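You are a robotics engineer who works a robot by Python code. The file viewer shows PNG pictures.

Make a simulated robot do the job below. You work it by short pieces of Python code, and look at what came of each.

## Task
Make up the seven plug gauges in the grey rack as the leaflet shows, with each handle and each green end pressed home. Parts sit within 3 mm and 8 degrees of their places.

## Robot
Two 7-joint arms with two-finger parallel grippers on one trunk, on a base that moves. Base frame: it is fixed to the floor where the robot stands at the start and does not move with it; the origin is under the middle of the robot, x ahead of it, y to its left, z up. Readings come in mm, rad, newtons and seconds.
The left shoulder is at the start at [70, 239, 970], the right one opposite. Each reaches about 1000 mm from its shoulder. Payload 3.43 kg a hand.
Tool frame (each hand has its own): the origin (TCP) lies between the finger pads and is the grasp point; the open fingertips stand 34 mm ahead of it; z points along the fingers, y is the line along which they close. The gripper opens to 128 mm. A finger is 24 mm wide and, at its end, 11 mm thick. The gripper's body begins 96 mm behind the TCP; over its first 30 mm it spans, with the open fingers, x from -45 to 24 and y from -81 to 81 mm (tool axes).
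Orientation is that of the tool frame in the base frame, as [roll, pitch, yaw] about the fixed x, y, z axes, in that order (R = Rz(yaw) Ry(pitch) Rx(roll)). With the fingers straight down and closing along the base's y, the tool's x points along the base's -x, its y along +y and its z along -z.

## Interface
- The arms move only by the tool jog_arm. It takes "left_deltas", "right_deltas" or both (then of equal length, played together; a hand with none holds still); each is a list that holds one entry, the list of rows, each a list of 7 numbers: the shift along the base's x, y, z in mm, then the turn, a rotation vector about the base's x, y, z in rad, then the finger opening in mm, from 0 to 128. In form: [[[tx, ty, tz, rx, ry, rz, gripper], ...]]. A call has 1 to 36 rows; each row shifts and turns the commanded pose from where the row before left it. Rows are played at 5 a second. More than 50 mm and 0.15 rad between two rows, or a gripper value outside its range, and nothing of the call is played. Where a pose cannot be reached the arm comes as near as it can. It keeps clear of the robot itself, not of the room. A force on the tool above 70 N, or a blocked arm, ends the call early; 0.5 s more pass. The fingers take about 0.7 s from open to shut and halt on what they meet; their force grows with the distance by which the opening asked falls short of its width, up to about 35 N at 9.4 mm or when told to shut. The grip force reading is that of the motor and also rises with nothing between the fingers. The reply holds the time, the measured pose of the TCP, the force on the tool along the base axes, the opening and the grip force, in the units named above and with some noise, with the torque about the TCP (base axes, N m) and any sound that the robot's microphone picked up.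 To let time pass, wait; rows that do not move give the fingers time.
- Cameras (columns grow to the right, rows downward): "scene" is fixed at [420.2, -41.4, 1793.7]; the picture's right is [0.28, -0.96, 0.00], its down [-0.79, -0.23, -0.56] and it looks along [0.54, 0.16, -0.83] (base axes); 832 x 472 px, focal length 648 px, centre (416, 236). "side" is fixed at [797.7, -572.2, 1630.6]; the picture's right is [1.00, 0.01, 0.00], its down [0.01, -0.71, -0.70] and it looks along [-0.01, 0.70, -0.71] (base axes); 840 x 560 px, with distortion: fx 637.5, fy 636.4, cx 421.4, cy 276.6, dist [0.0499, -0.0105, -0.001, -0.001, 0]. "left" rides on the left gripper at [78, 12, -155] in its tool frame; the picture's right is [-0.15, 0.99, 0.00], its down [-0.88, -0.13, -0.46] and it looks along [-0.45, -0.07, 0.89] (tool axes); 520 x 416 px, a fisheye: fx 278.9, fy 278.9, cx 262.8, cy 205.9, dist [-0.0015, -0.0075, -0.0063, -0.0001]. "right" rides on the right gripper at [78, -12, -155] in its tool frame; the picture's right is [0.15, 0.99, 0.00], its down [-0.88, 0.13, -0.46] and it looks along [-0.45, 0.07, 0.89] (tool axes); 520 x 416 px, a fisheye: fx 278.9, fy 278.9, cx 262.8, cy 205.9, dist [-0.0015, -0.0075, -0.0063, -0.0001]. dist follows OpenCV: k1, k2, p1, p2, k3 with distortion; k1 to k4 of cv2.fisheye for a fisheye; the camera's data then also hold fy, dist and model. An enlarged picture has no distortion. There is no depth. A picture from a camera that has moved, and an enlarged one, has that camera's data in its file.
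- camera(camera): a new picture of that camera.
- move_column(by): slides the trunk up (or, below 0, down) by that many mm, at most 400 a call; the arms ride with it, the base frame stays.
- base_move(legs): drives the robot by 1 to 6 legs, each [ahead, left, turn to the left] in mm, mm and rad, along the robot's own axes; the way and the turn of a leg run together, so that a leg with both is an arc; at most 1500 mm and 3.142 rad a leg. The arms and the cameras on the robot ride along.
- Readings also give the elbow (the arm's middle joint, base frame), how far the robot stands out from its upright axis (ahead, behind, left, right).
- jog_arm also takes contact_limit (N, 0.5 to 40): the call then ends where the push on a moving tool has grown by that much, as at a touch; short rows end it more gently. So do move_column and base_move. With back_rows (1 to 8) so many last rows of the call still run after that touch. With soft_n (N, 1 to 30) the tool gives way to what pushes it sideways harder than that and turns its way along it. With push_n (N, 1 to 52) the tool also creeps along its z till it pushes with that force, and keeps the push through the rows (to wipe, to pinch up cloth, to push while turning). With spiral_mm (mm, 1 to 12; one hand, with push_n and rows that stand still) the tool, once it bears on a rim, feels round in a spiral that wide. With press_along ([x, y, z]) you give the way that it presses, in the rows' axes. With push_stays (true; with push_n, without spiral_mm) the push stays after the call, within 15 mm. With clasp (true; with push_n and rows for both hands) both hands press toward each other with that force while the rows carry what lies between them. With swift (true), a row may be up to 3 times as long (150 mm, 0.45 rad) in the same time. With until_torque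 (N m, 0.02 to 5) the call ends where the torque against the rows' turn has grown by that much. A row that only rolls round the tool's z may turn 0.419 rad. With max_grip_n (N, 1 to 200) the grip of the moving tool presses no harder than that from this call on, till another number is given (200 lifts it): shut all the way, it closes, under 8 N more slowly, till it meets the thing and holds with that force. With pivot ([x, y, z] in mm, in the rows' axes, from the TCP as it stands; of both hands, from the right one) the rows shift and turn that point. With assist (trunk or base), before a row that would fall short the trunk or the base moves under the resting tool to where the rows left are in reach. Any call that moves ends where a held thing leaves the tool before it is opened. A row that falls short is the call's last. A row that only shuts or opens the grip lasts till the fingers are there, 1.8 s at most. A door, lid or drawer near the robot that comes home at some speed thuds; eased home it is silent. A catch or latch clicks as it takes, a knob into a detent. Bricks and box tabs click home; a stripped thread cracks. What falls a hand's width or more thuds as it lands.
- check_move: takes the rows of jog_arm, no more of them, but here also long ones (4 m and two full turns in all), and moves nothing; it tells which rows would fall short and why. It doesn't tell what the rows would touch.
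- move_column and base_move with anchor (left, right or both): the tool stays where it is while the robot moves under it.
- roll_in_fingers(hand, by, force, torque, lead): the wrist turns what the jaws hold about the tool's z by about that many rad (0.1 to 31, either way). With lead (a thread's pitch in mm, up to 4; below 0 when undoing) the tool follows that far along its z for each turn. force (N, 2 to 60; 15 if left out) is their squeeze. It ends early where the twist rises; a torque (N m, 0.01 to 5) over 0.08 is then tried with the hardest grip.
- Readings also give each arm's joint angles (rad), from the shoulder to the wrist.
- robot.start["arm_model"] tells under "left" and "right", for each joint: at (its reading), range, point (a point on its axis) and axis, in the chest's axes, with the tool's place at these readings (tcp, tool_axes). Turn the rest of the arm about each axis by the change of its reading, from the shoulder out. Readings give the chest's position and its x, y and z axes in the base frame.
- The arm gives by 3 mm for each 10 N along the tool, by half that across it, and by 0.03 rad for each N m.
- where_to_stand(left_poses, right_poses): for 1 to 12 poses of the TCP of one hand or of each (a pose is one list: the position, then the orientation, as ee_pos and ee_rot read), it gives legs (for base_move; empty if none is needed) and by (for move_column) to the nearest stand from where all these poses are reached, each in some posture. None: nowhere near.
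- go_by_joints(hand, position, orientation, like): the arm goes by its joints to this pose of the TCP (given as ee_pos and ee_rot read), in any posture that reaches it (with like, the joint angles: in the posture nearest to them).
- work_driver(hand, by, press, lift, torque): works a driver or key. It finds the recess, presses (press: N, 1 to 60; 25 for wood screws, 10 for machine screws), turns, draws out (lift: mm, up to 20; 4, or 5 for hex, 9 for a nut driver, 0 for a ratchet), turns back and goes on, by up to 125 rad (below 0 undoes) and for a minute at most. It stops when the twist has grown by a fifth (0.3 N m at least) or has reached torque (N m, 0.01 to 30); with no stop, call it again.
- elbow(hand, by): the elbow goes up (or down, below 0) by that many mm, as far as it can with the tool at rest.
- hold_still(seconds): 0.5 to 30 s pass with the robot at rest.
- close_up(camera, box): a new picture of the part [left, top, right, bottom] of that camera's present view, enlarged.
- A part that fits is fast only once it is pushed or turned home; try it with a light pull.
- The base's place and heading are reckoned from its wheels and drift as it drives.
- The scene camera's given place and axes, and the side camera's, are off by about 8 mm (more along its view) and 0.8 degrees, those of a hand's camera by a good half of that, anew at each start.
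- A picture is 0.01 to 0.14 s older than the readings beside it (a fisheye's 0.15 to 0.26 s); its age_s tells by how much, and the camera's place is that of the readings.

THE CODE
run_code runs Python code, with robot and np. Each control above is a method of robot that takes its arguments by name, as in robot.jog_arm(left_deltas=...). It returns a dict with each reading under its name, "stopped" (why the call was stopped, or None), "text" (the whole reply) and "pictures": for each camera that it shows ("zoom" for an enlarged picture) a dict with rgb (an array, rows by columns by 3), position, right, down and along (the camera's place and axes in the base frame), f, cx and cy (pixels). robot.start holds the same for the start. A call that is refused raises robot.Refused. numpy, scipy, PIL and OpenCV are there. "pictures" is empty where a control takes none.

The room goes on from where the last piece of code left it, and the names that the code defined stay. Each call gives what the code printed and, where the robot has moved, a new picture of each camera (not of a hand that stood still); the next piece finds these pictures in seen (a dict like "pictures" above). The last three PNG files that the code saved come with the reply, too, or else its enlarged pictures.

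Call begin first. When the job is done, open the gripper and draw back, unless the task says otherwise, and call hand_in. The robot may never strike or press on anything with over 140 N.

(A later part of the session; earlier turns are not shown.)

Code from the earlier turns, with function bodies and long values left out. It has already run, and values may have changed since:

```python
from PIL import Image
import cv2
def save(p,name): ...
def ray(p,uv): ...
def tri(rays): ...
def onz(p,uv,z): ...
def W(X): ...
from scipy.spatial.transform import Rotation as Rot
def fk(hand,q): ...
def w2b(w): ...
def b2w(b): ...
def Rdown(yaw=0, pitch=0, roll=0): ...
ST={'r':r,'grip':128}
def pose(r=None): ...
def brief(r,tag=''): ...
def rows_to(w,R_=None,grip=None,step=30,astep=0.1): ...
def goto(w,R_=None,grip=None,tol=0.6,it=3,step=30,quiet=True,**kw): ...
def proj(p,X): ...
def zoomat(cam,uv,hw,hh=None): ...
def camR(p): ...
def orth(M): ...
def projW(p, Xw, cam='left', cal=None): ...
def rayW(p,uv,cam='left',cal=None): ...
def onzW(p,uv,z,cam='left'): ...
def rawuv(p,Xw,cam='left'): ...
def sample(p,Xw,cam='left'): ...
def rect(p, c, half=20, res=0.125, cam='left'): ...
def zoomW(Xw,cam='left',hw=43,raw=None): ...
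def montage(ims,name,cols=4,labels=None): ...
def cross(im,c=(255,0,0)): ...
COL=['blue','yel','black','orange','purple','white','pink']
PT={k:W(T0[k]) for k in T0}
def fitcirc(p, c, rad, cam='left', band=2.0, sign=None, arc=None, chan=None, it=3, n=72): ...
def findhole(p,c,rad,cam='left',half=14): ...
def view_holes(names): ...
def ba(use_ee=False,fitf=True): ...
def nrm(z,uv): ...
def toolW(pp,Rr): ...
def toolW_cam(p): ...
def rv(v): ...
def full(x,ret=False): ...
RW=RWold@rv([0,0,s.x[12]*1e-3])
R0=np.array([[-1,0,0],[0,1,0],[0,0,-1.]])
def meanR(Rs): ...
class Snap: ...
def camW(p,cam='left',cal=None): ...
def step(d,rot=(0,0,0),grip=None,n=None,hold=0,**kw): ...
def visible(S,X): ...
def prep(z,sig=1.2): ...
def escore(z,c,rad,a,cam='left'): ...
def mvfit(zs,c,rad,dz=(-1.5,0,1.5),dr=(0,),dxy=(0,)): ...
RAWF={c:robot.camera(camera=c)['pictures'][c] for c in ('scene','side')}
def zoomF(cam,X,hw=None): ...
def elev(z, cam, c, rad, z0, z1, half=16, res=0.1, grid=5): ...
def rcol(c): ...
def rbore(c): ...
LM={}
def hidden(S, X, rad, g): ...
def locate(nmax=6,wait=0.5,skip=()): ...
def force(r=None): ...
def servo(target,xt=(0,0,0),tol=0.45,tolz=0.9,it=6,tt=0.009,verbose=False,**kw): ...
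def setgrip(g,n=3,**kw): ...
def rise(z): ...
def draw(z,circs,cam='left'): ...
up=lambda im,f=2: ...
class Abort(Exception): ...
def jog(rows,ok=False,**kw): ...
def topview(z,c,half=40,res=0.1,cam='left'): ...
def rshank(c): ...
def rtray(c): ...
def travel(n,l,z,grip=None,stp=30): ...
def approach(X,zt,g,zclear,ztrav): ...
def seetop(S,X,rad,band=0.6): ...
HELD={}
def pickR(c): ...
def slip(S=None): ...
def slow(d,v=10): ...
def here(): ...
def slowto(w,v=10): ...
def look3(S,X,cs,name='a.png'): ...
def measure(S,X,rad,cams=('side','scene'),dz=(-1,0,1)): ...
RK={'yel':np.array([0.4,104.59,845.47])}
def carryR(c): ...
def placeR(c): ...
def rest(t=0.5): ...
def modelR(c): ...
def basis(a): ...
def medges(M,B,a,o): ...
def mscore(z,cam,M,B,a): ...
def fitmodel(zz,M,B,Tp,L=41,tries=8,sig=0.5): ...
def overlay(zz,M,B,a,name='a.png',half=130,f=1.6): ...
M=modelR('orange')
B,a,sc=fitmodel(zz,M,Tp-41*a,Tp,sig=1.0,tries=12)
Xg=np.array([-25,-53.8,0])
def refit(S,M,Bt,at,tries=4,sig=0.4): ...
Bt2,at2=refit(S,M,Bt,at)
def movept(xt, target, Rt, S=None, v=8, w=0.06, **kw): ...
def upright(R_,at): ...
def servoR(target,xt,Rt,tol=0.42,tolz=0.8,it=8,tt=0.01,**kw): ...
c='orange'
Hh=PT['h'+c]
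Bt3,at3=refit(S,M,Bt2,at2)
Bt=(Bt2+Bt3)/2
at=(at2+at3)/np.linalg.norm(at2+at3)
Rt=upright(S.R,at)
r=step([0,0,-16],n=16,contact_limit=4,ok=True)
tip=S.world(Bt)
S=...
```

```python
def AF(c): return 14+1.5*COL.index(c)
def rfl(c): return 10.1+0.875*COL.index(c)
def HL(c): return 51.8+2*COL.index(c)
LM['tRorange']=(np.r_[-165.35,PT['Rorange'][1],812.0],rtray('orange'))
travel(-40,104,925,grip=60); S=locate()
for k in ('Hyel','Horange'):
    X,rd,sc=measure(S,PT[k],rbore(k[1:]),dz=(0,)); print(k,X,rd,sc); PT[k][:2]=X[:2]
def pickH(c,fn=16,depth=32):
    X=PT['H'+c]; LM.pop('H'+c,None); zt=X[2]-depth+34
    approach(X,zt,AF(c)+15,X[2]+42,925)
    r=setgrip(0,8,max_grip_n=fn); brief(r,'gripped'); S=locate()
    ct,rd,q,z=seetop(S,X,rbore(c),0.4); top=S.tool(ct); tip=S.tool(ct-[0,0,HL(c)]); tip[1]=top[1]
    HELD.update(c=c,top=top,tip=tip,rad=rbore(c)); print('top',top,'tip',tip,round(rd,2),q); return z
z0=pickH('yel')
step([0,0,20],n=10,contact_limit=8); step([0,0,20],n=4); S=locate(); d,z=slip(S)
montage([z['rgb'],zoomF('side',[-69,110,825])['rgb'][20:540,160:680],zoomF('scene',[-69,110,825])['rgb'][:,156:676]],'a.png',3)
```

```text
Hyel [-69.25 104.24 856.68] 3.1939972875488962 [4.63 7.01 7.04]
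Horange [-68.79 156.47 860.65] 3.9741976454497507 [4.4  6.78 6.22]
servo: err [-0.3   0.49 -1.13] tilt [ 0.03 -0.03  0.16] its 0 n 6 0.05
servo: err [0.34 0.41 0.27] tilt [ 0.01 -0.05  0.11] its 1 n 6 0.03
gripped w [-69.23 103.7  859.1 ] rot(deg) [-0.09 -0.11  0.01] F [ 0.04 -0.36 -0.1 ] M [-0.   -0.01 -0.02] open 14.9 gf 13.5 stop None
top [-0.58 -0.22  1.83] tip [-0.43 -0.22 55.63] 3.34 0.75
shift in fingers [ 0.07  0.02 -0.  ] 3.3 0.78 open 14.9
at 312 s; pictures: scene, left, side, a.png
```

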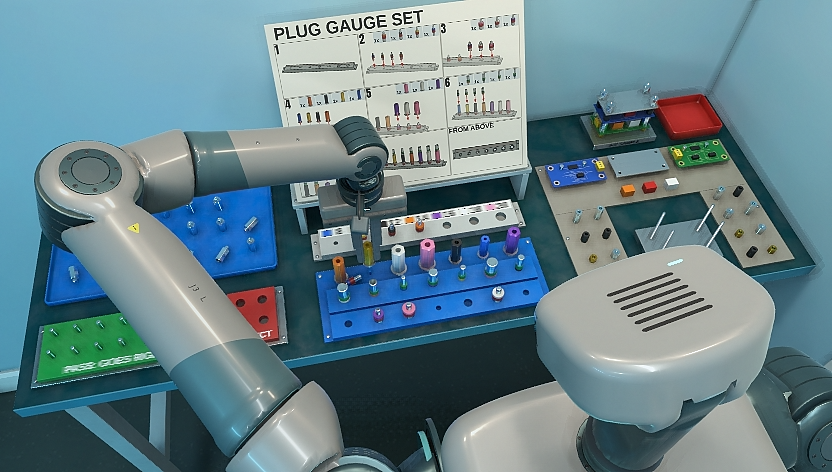

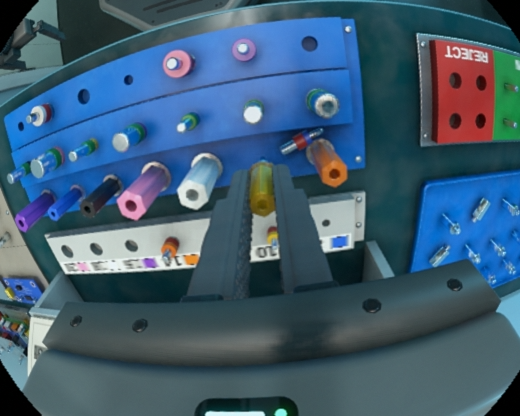

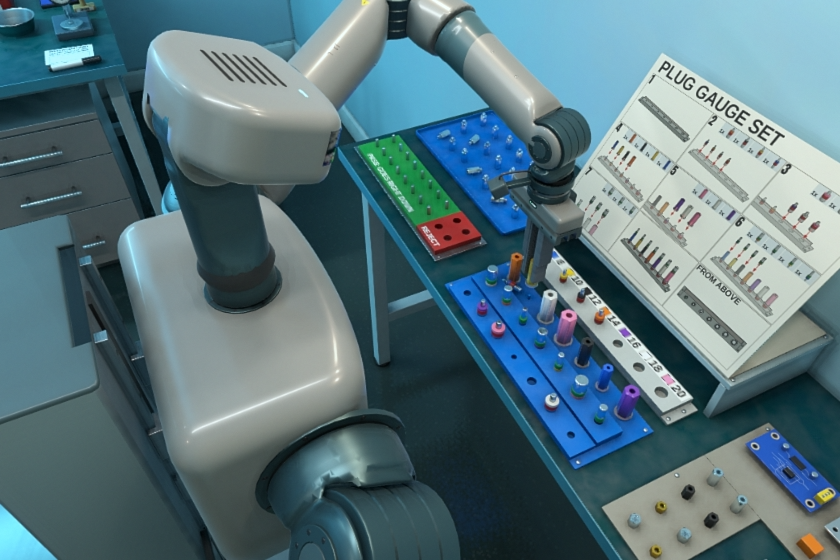

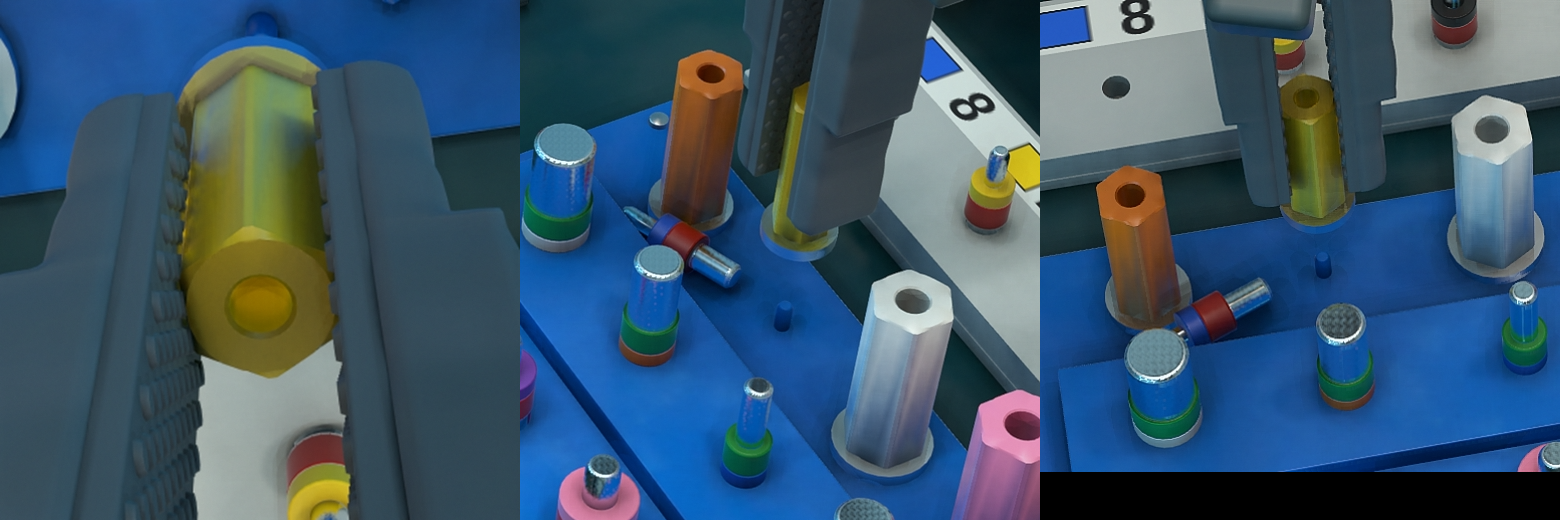

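```python
p=here(); slowto([p[0],p[1],917]); slowto([-165.3,156.3,917]); LM.pop('tRblack',None)
xt=HELD['tip']; slowto([-165.3,156.3,812+xt[2]+6])
S=servo([-165.3,156.3,816],xt,tol=0.8,it=3)
r=step([0,0,-9],n=9,contact_limit=3,ok=True); S=locate(); tip=S.world(xt); print('tip',tip,force(),bool(r['stopped']))
assert tip[2]<813
setgrip(AF('yel')+15,5); step([0,0,45]); travel(-60,125,925,grip=70); S=locate()
X,rd,sc=measure(S,np.array([-165.3,156.3,865.8]),rbore('yel'),cams=('side','scene')); print('yel handle',X,rd,sc); PT['Hyel']=X
Mb=modelR('blue'); B0=np.array([-75.5,121.3,809]); a0=np.array([-0.349,0.937,0])
mid=B0+20*a0; zz=[(S.zoom(mid),'left'),(zoomF('side',mid),'side'),(zoomF('scene',mid),'scene')]
Bb,ab,sc=fitmodel(zz,Mb,B0,B0+41*a0,tries=6); print(Bb,ab,sc); overlay(zz,Mb,Bb,ab)
for uv in ((545,238),):
    pass
Sx=S; print('red plate',[onz(RAWF['side'],uv,0) is None for uv in [(0,0)]])
zq=zoomF('side',[-150,250,800],hw=100); Image.fromarray(topview(zq,[-130,255,798.7],90,0.25,'side')).save('b.png')
```

```text
servo: err [ 0.31 -0.12  0.67] tilt [-0.09 -0.23  0.06] its 2 n 6 0.03
tip [-165.56  156.66  811.88] [-0.4  -0.36 -0.4 ] True
yel handle [-165.49  156.48  865.73] 3.1572311886017297 [6.99 8.32 8.09]
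[-75.2  121.81 809.3 ] [-0.38  0.92  0.03] 4.143774684953461
red plate [False]
at 329 s; pictures: scene, left, side, a.png, b.png
```

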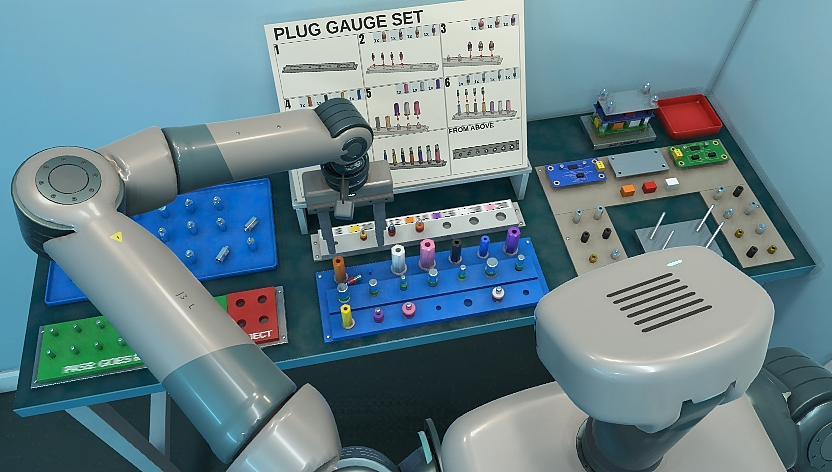

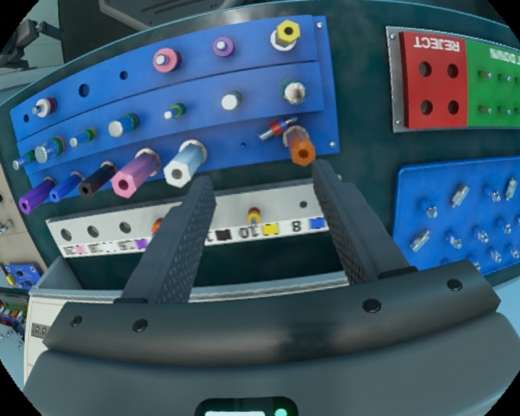

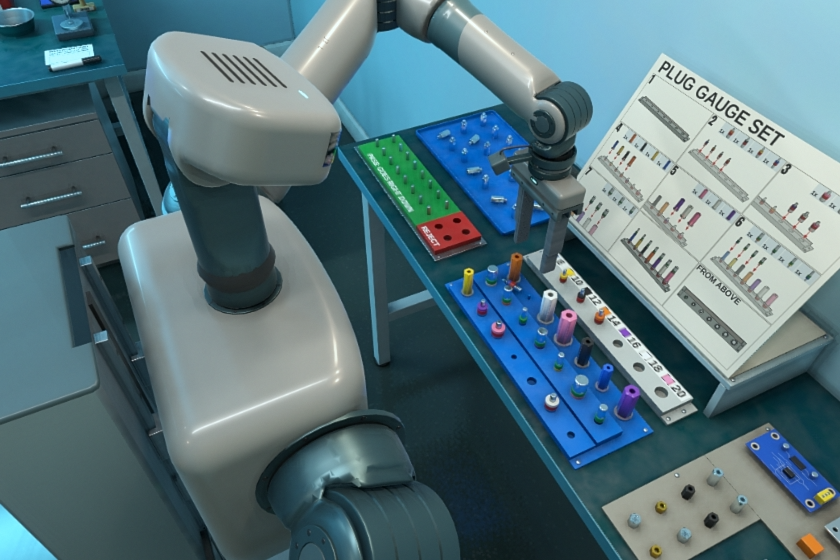

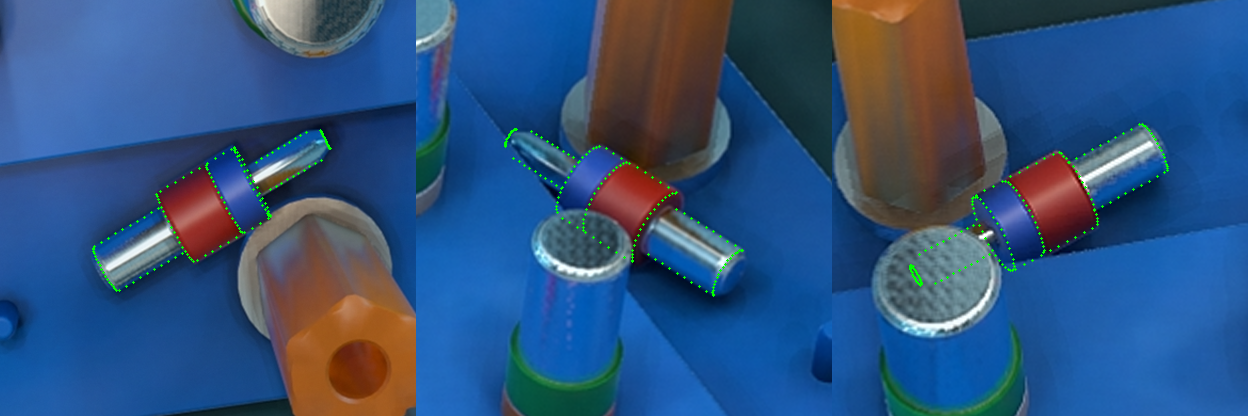

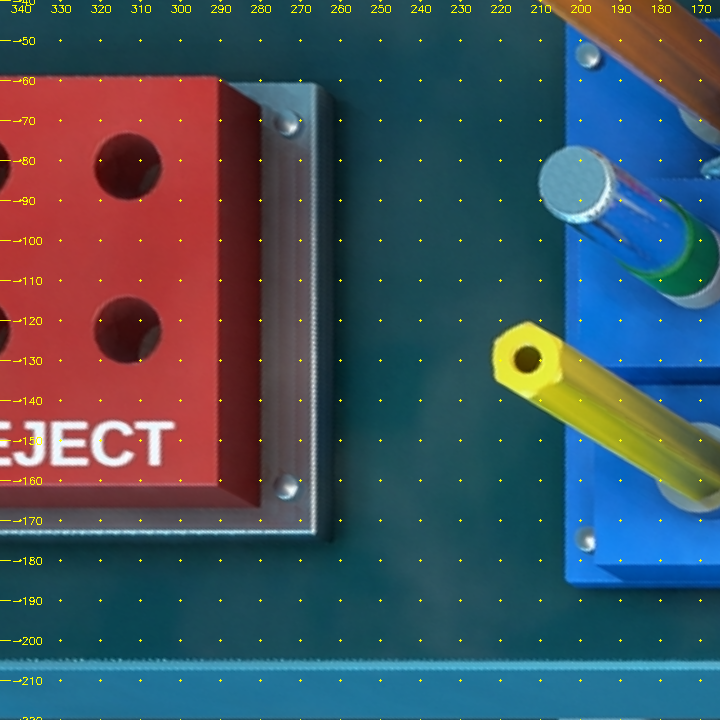

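```python
LM['Horange']=(PT['Horange'],rbore('orange')); LM['Hyel']=(PT['Hyel'],rbore('yel'))
ah=np.array([ab[0],ab[1],0]); ah/=np.linalg.norm(ah); ph=np.array([ah[1],-ah[0],0])
yaw=np.arctan2(ah[1],ah[0])-np.pi; Rp=rv([0,0,yaw])@R0; print(np.degrees(yaw),ph)
G=Bb-4*ah+0.7*ph
movept([0,0,0],[G[0],G[1],925],Rp,v=20,w=0.1); setgrip(12.5,5); print(ST['r']['left_opening'])
tipc=np.array([0,0,34.])
movept(tipc,[G[0],G[1],835],Rp,v=15)
S=servoR([G[0],G[1],824],tipc,Rp,tol=0.5,it=6)
r=step([0,0,-8.5],n=6,contact_limit=3); S=servoR([G[0],G[1],815.5],tipc,Rp,tol=0.45,tolz=1.2,it=5); print(ST['r']['left_opening'])
look3(S,Bb+5*ab,[])
```

```text
-67.70065656930473 [0.93 0.38 0.  ]
13.0
servo: err [-0.17 -0.34  0.38] rot [-0.12  0.07  0.13] its 2 ['Horange', 'Gorange', 'hblue', 'Gblue', 'Rpurple', 'Hyel'] 0.06
servo: err [0.01 0.31 0.64] rot [-0.11  0.11  0.13] its 1 ['Gorange', 'Horange', 'hblue', 'Syel', 'Gblue', 'Rpurple'] 0.11
13.0
at 343 s; pictures: scene, left, side, a.png
```

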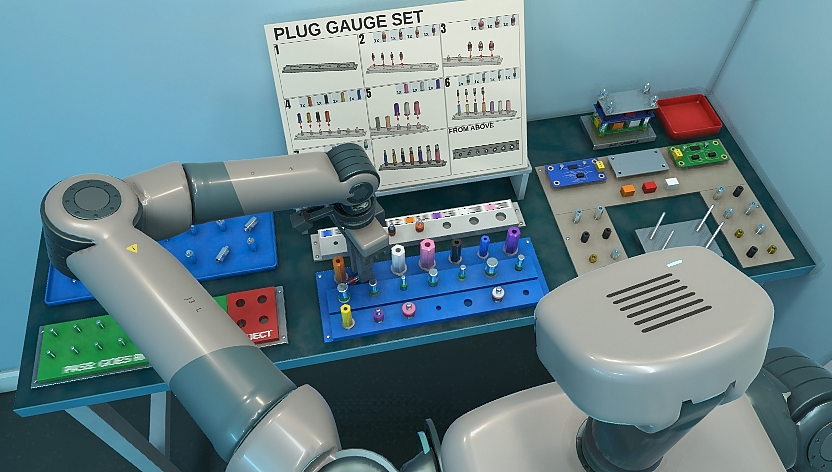

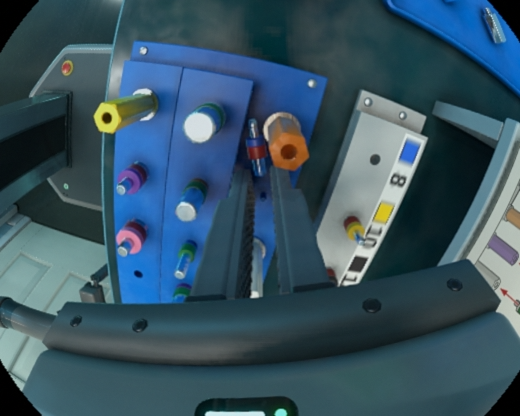

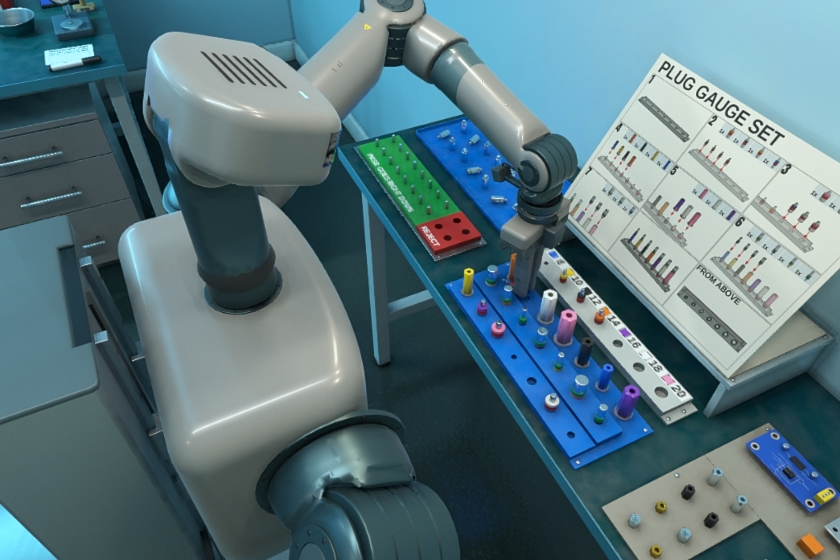

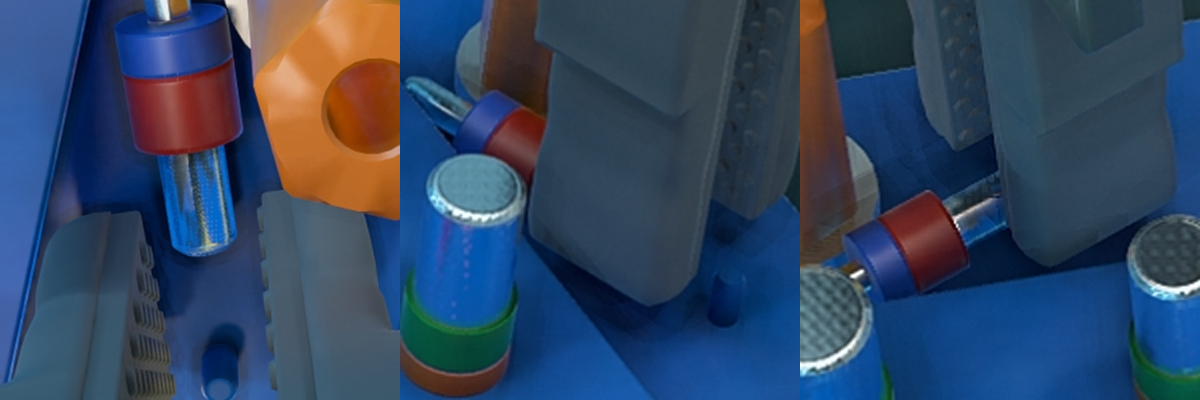

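```python
tz=S.world(tipc)[2]
r=step([0,0,804.9-tz],n=8,contact_limit=3,ok=True); S=locate(); print(r['stopped'],S.world(tipc),force(),S.tool(Bb))
assert S.world(tipc)[2]<806.5
r=setgrip(0,8,max_grip_n=16); brief(r,'gripped'); S=locate()
Bt,at=S.tool(Bb),ab@S.R; Bt[1]=-0.2; at[1]=0
r=step([0,0,14],n=7,contact_limit=6); S=locate()
Bt2,at2=refit(S,Mb,Bt,at); brief(ST['r'])
```

```text
None [-72.66 117.56 805.64] [0.27 0.31 0.3 ] [ 4.9  -0.73 30.33]
gripped w [-71.91 118.38 840.5 ] rot(deg) [  0.18  -0.12 -67.61] F [0.4  0.36 0.2 ] M [-0.02  0.    0.03] open 7.0 gf 13.9 stop None
world [-75.14 122.97 823.99] [-0.36  0.93 -0.01] tool [ 4.81 -0.59 29.42] [1.   0.03 0.01] was [ 4.24 -0.2  30.41] [ 1.    0.   -0.02] 3.53
 w [-72.85 118.51 853.4 ] rot(deg) [  0.18  -0.12 -67.61] F [-0.27 -0.76  0.  ] M [-0.01  0.04 -0.02] open 7.0 gf 14.0 stop None
at 350 s; pictures: scene, left, side, a.png
```

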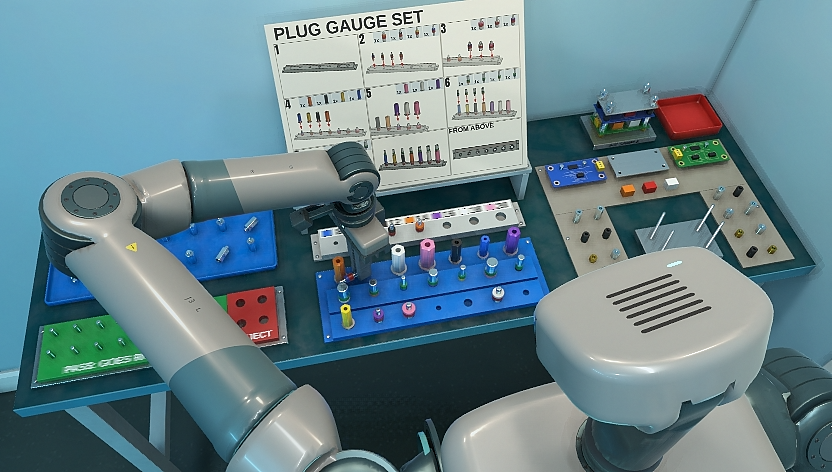

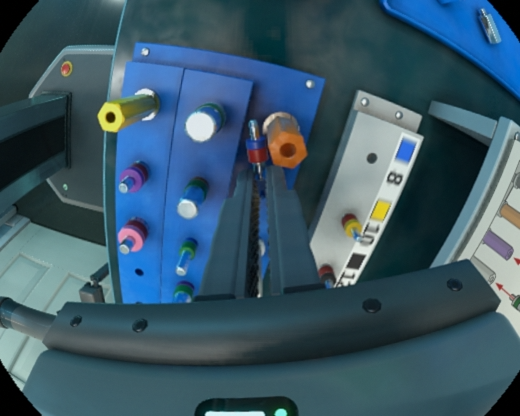

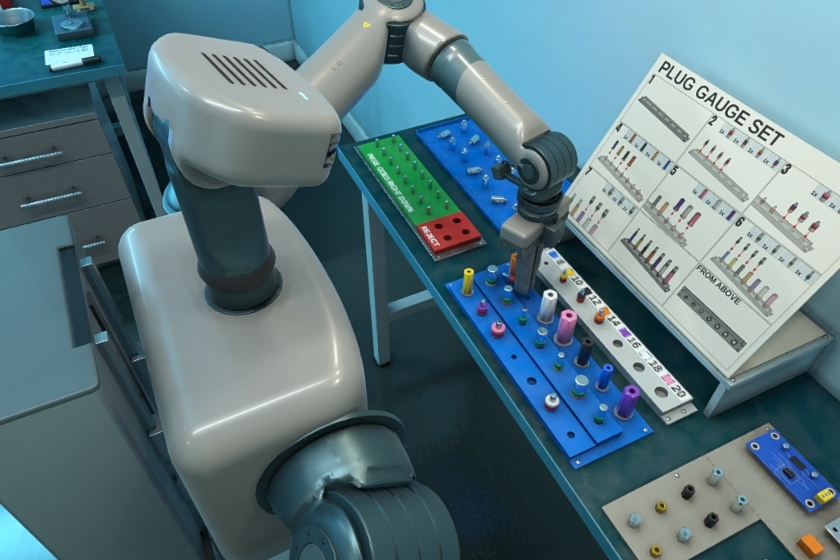

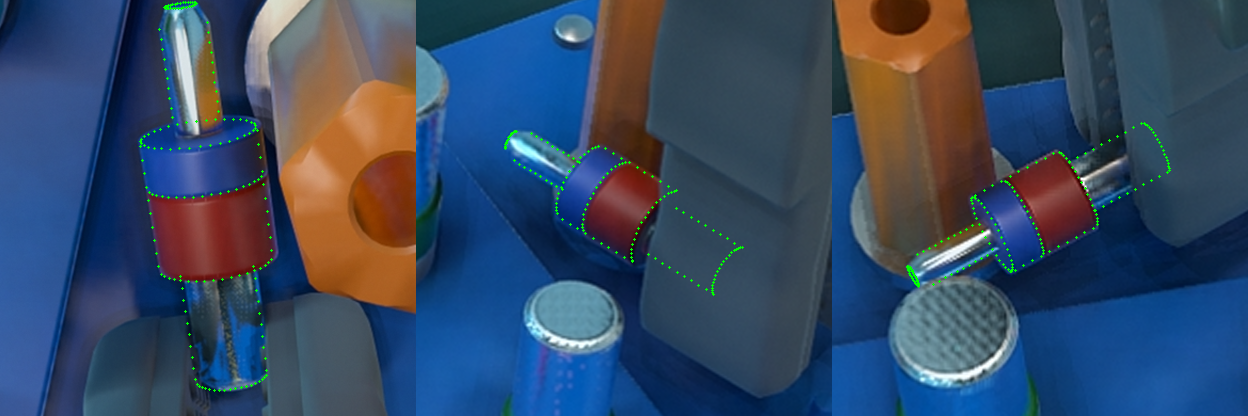

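```python
Ry=lambda d:rv([0,0,np.radians(d)])@R0
slow(-2*ph+[0,0,5]); slow(-ah*20)
movept(tipc,[-62,88,826],Ry(-70),v=6)
movept(tipc,[-35,88,826],Ry(-90),v=6)
rest(); print(ST['r']['left_opening'])
movept(tipc,[-35,228,826],Ry(-90),v=8)
movept(tipc,[-100,232,826],Ry(-150),v=8,w=0.07)
movept(tipc,[-168,232,812],Ry(-180),v=8,w=0.07)
S=locate(); print(S.used,S.err,S.p,S.p0)
Bt3,at3=refit(S,Mb,Bt2,at2); brief(ST['r'])
```

```text
7.0
['Hyel', 'Gwhite', 'Rpurple', 'Horange', 'Gorange', 'Rpink'] 0.040137850909923084 [-169.26  233.49  845.75] [-169.37  233.79  846.3 ]
world [-164.54  233.35  816.22] [ 1.   -0.   -0.01] tool [ 4.78  0.02 29.52] [1.   0.   0.01] was [ 4.81 -0.59 29.42] [1.   0.03 0.01] 3.02
 w [-168.17  233.49  846.8 ] rot(deg) [   0.09   -0.32 -179.85] F [-0.4  -0.13  0.4 ] M [0.02 0.02 0.02] open 7.0 gf 13.4 stop None
at 366 s; pictures: scene, left, side, a.png
```

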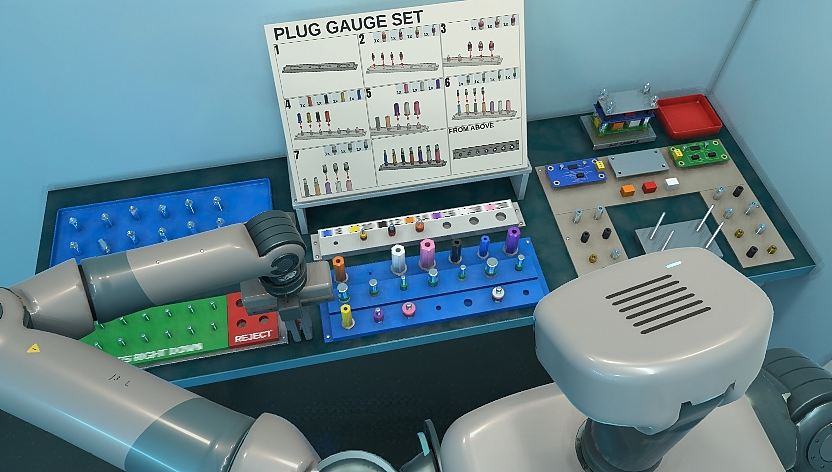

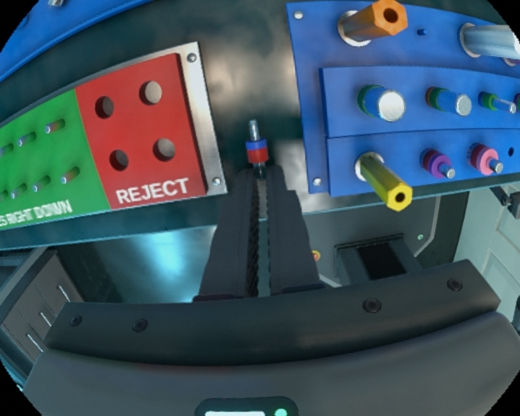

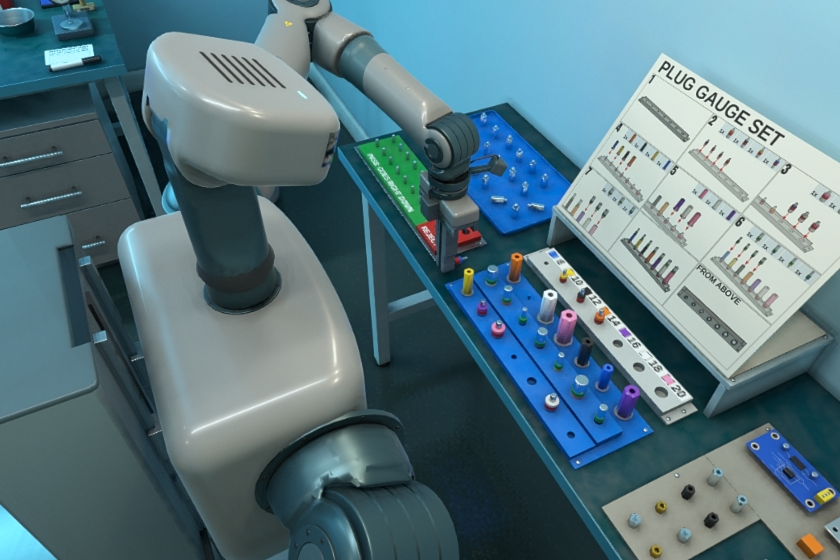

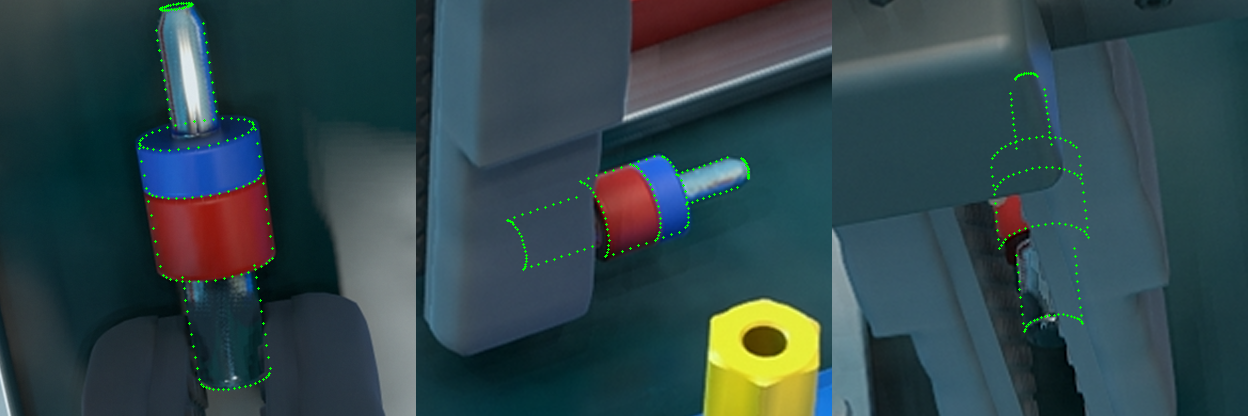

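```python
mid=Bt3+21*at3
slow([0,-1,808-S.world(mid)[2]],v=4); S=locate(); print(S.world(mid))
r=step([0,0,804.6-S.world(mid)[2]],n=5,contact_limit=2.5,ok=True); S=locate(); print(r['stopped'],S.world(mid),force())
jog([[0]*6+[11]]*3+[[0]*6+[18]]*3); rest(1)
Bw,aw=S.world(Bt3),S.R@at3
slow([0,0,60],v=12); 
movept(tipc,[-165,232,885],Ry(-90),v=20,w=0.12); movept(tipc,[-150,232,885],Ry(0),v=20,w=0.12); setgrip(24,3)
S=locate(); mid_w=Bw+20*aw; zz=[(S.zoom(mid_w),'left'),(zoomF('side',mid_w),'side'),(zoomF('scene',mid_w),'scene')]
Bb,ab,sc=fitmodel(zz,Mb,Bw,Bw+41*aw,tries=8,sig=1.0); print(Bb,ab,sc); overlay(zz,Mb,Bb,ab)
phi=np.radians(42)
ah=np.array([ab[0],ab[1],0]); ah/=np.linalg.norm(ah); Rg=rv([0,0,np.arctan2(ah[1],ah[0])])@rv([0,phi,0])@R0
low=np.array([-12,0,34.]); Xl=Bb+24.5*ab; Xl[2]=Bb[2]-5.2
def chk(xt,target,Rt):
    p,R_=toolW(*pose()); pt=np.array(target)-Rt@xt; rot=Rot.from_matrix(Rt@R_.T).as_rotvec()
    print(robot.check_move(left_deltas=[[list(map(float,list(RW@(pt-p)/8)+list(RW@rot/8)+[ST['grip']]))]*8])['text'])
chk(low,Xl,Rg)
```

```text
[-143.04  231.34  808.  ]
stopped in row 5 (left hand): the force on the tool changed by as much as was asked; the commanded pose now lies on the row's line, as far along as the tool got [-143.37  232.24  805.96] [-0.71  0.36 -1.3 ]
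[-163.97  231.95  805.93] [ 1.   -0.01  0.01] 4.561556436909184
every row is in reach
at 383 s; pictures: scene, left, side, a.png
```

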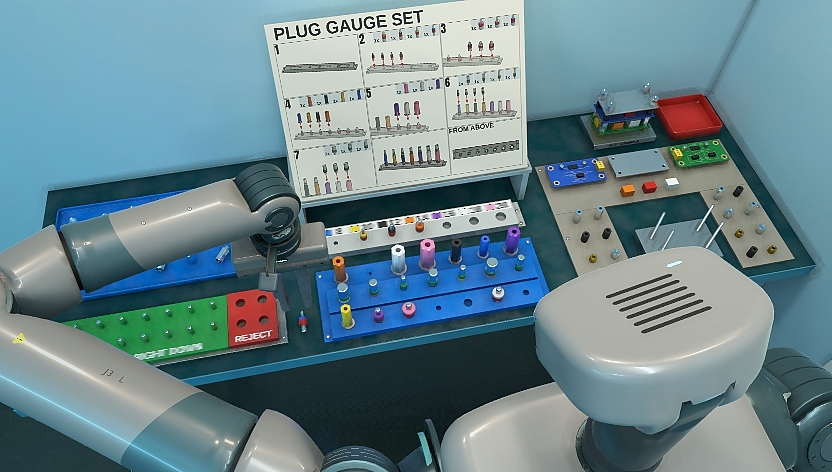

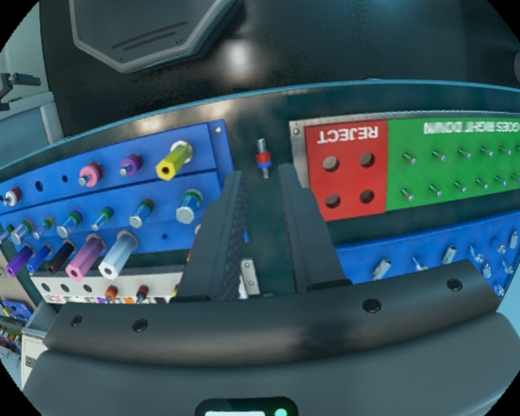

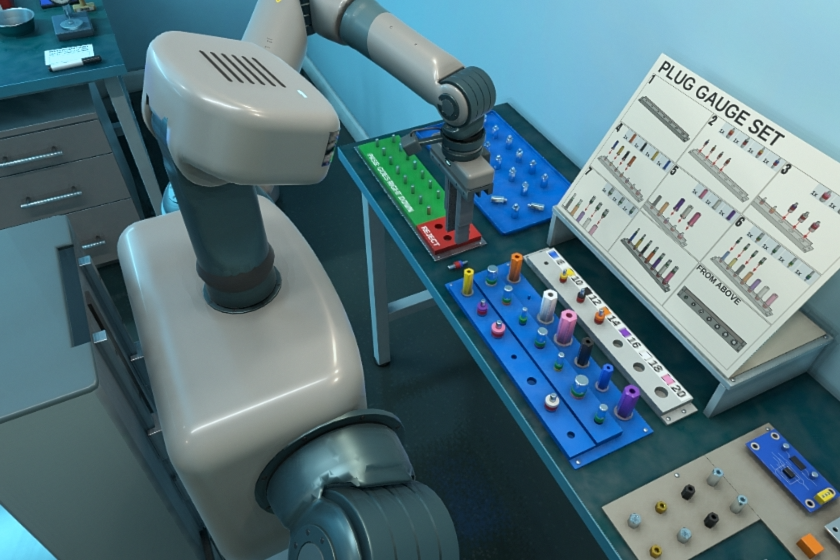

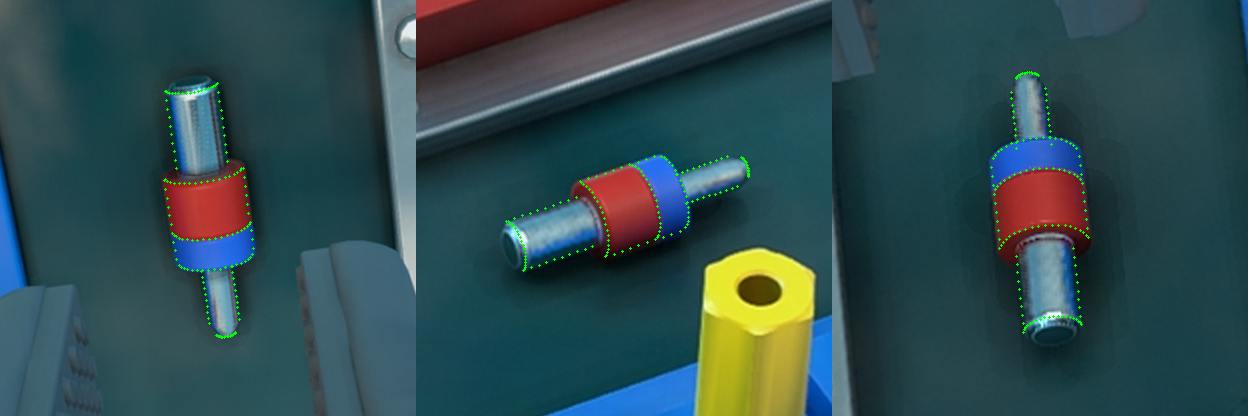

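```python
def rayraw(cam,uv):
    p=RAWF[cam]; o,Rc,f=camW(p,cam); q=dict(p); q['position']=o; q['right'],q['down'],q['along']=Rc.T
    return ray(q,(uv[0]+.5,uv[1]+.5))
LF={}
for nm,a_,b_ in [('TL',(264,25),(662,54)),('BL',(296,203),(556,207)),('BR',(526,165),(731,378))]:
    X,e=tri([rayraw('scene',a_),rayraw('side',b_)]); LF[nm]=X; print(nm,X,np.array(e))
nl=np.cross(LF['TL']-LF['BL'],LF['BR']-LF['BL']); nl/=np.linalg.norm(nl); nl*=-np.sign(nl[0]); print(nl)
pt=Xl-Rg@low
for x in ([0,0,-236],[0,0,-290],[-45,0,-126],[-45,0,-96]):
    X=pt+Rg@np.array(x); print(x,X,(X-LF['BL'])@nl)
# wrist size now, for reference
S=locate(wait=0); Xw=S.world([0,0,-236]); z=zoomF('side',Xw,hw=110)
a_=np.linspace(0,2*np.pi,40); im=z['rgb'].copy(); uv0=projW(z,Xw,'side')[0]; o=camW(z,'side')[0]
for rad in (50,70): cv2.circle(im,(int(uv0[0]),int(uv0[1])),int(rad*z['f']/np.linalg.norm(Xw-o)),(0,255,0),1)
Image.fromarray(im).save('a.png')
```

```text
TL [ 197.08  209.79 1152.08] [0.37 0.37]
BL [ 47.39 212.89 888.82] [0.12 0.12]
BR [  51.93 -211.28  890.58] [0.08 0.08]
[-0.87 -0.01  0.49]
[0, 0, -236] [  32.27  230.06 1009.41] 72.61606220116987
[0, 0, -290] [  68.4   229.72 1049.54] 61.041956009625174
[-45, 0, -126] [ -7.89 230.45 897.55] 52.24435930427338
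[-45, 0, -96] [-27.96 230.64 875.26] 58.67441829957596
at 383 s; pictures: a.png
```

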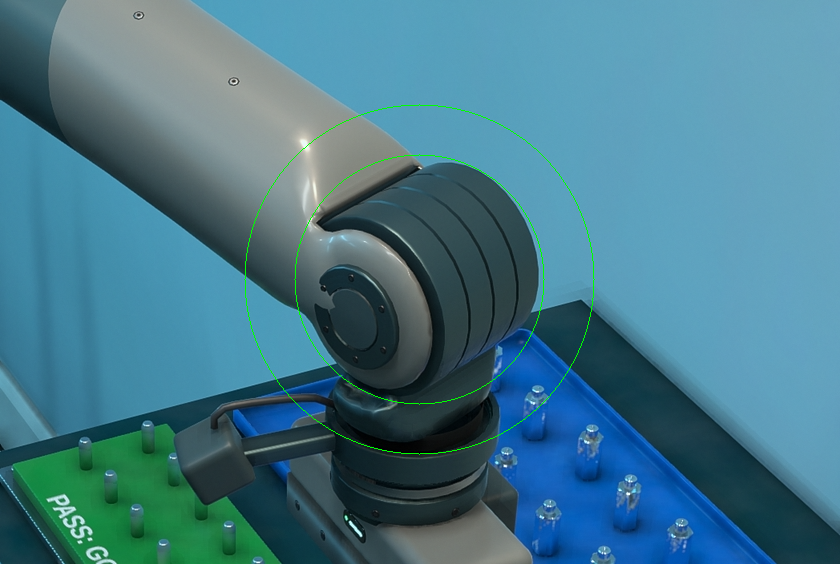

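```python
movept(low,Xl+[0,0,70],Rg,v=12,w=0.08)
movept(low,Xl+[0,0,20],Rg,v=12,contact_limit=5)
S=servoR(Xl+[0,0,10],low,Rg,tol=0.6,it=4)
r=step([0,0,Xl[2]+2-S.world(low)[2]],n=6,contact_limit=3,ok=True); print(r['stopped'])
S=servoR(Xl+[0,0,0.6],low,Rg,tol=0.6,tolz=0.5,it=5); print(force())
Bt,at=refit(S,Mb,S.tool(Bb),ab@S.R)
```

```text
servo: err [ 0.43  0.28 -0.51] rot [ 0.3   0.19 -0.08] its 3 ['Hyel', 'Gwhite', 'Rpurple', 'Gorange', 'Rpink', 'Gblue'] 0.04
None
servo: err [-0.28 -0.12 -0.02] rot [ 0.26  0.18 -0.1 ] its 3 ['Gwhite', 'Hyel', 'Rpurple', 'Gorange', 'Rpink', 'Gblue'] 0.06
[-0.63 -0.36  0.5 ]
world [-163.73  231.66  806.17] [ 1.   -0.01 -0.01] tool [ 9.41 -0.43 46.9 ] [-0.75  0.   -0.66] was [ 9.44 -0.15 47.24] [-0.74  0.   -0.68] 3.71
at 397 s; pictures: scene, left, side, a.png
```

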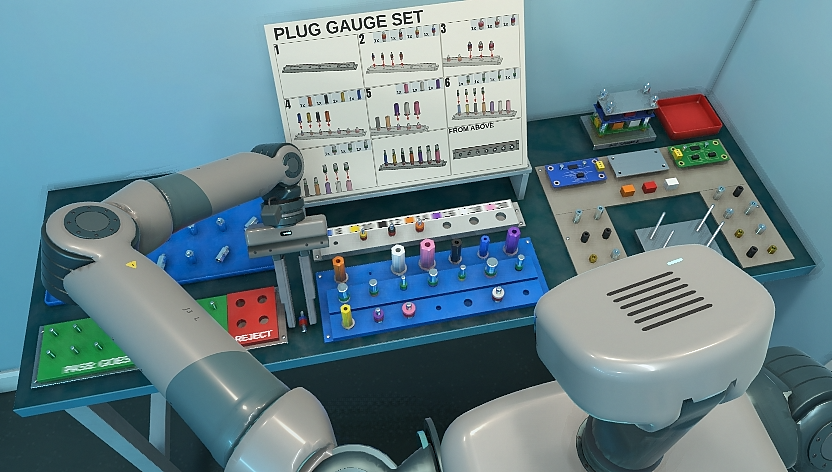

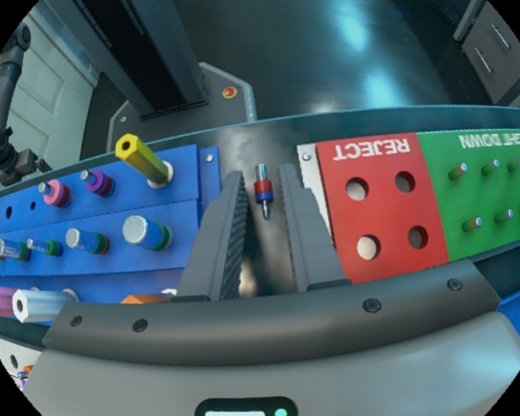

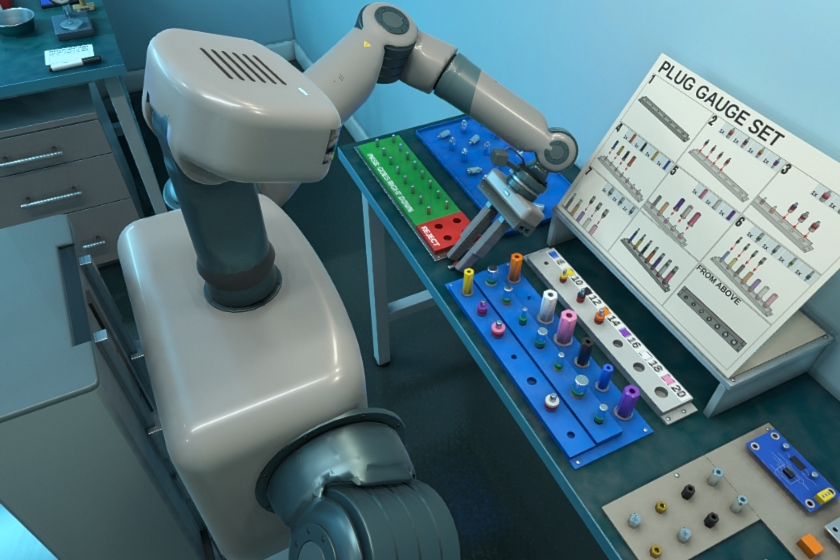

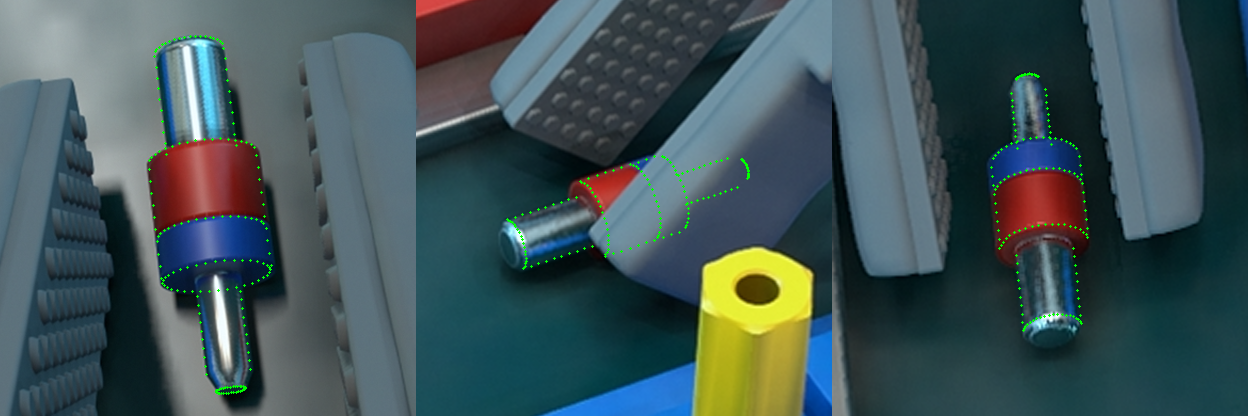

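```python
print(ST['r']['left_opening'])
r=setgrip(0,8,max_grip_n=16); brief(r,'gripped')
r=step([0,0,12],n=6,contact_limit=6); S=locate()
Bt[1]=-0.2
Bt2,at2=refit(S,Mb,Bt,at,tries=6); brief(ST['r'])
```

```text
23.9
gripped w [-125.73  231.23  834.4 ] rot(deg) [ 0.56 42.17 -0.53] F [-0.49 -0.31  0.3 ] M [-0.    0.01  0.02] open 12.0 gf 13.3 stop None
world [-163.59  232.36  818.2 ] [1.   0.   0.03] tool [ 8.9  -0.48 47.15] [-0.72  0.01 -0.69] was [ 9.41 -0.2  46.9 ] [-0.75  0.   -0.66] 3.38
 w [-126.68  230.47  848.1 ] rot(deg) [ 0.33 42.46 -0.53] F [-0.4  -0.13 -0.4 ] M [ 0.01  0.   -0.04] open 12.0 gf 13.1 stop None
at 402 s; pictures: scene, left, side, a.png
```

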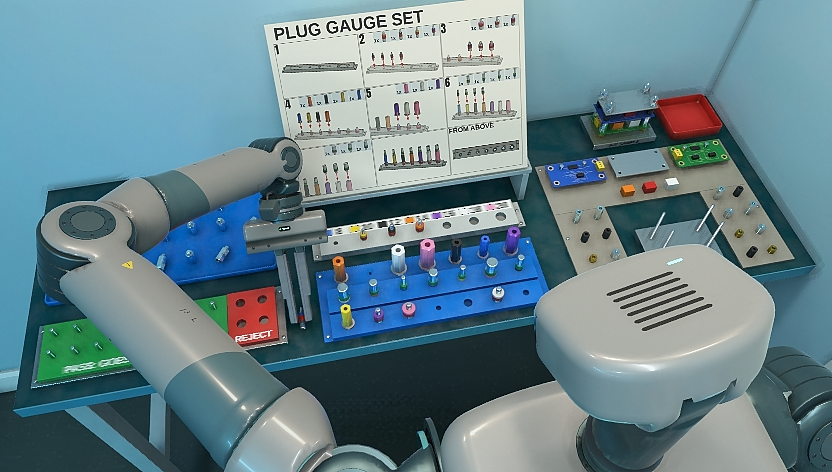

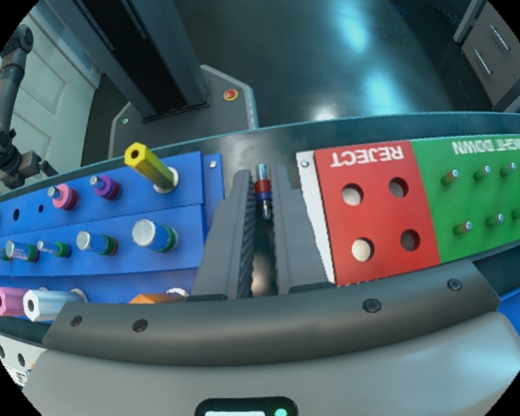

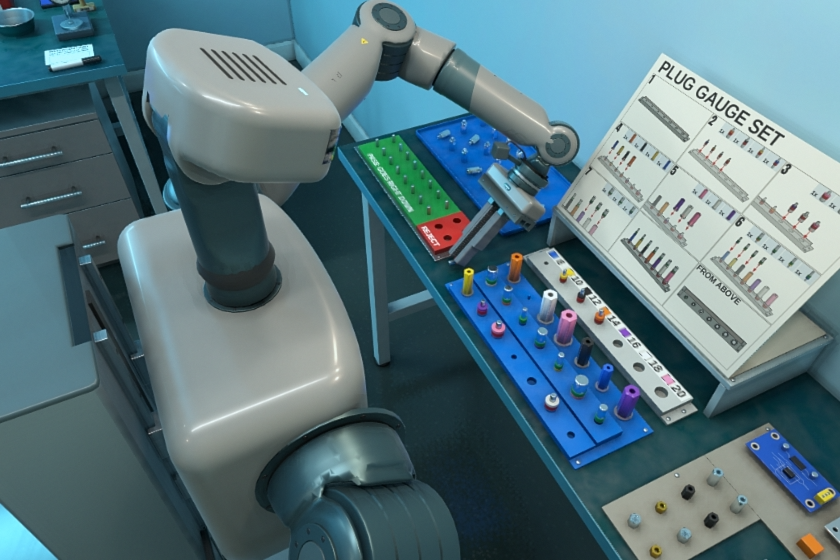

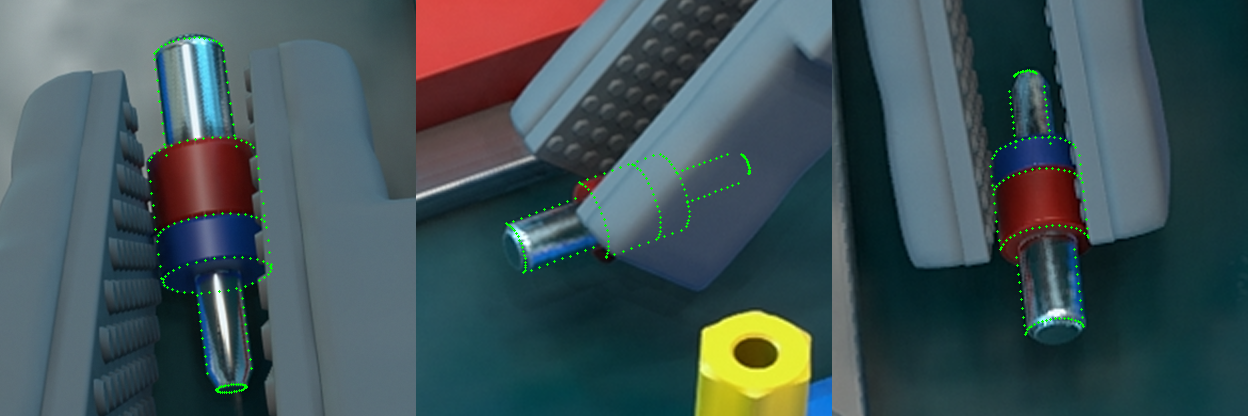

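```python
Btm=(Bt+Bt2)/2; atm=at+at2; atm[1]=0; atm/=np.linalg.norm(atm); Btm[1]=-0.3
movept(Btm,[-130,232,822],R0,S,v=6,w=0.05)
Ru=upright(R0,atm); print(np.degrees(Rot.from_matrix(Ru@R0.T).as_rotvec()))
movept(Btm,[-45,232,824],Ru,v=6,w=0.05)
Rt=rv([0,0,np.radians(-45)])@Ru
movept(Btm,[-5,215,826],Rt,v=6,w=0.05)
Hh=PT['hblue']
movept(Btm,Hh+[0,0,9],Rt,v=6,contact_limit=4)
LM.pop('hblue',None)
S=servoR(Hh+[0,0,6],Btm,Rt,tol=0.9,it=2)
Bt3,at3=refit(S,Mb,Btm,atm,tries=8)
```

```text
[  0.   -47.32   0.  ]
servo: err [-0.8  -0.11  1.99] rot [-0.21 -0.    0.1 ] its 2 ['Horange', 'Rpink', 'hpurple', 'hwhite', 'tRorange'] 0.04
world [  1.5  155.65 819.46] [-0.    0.01  1.  ] tool [ 8.76 -0.37 48.11] [-0.73  0.   -0.68] was [ 9.16 -0.3  47.03] [-0.74  0.   -0.68] 3.47
at 419 s; pictures: scene, left, side, a.png
```

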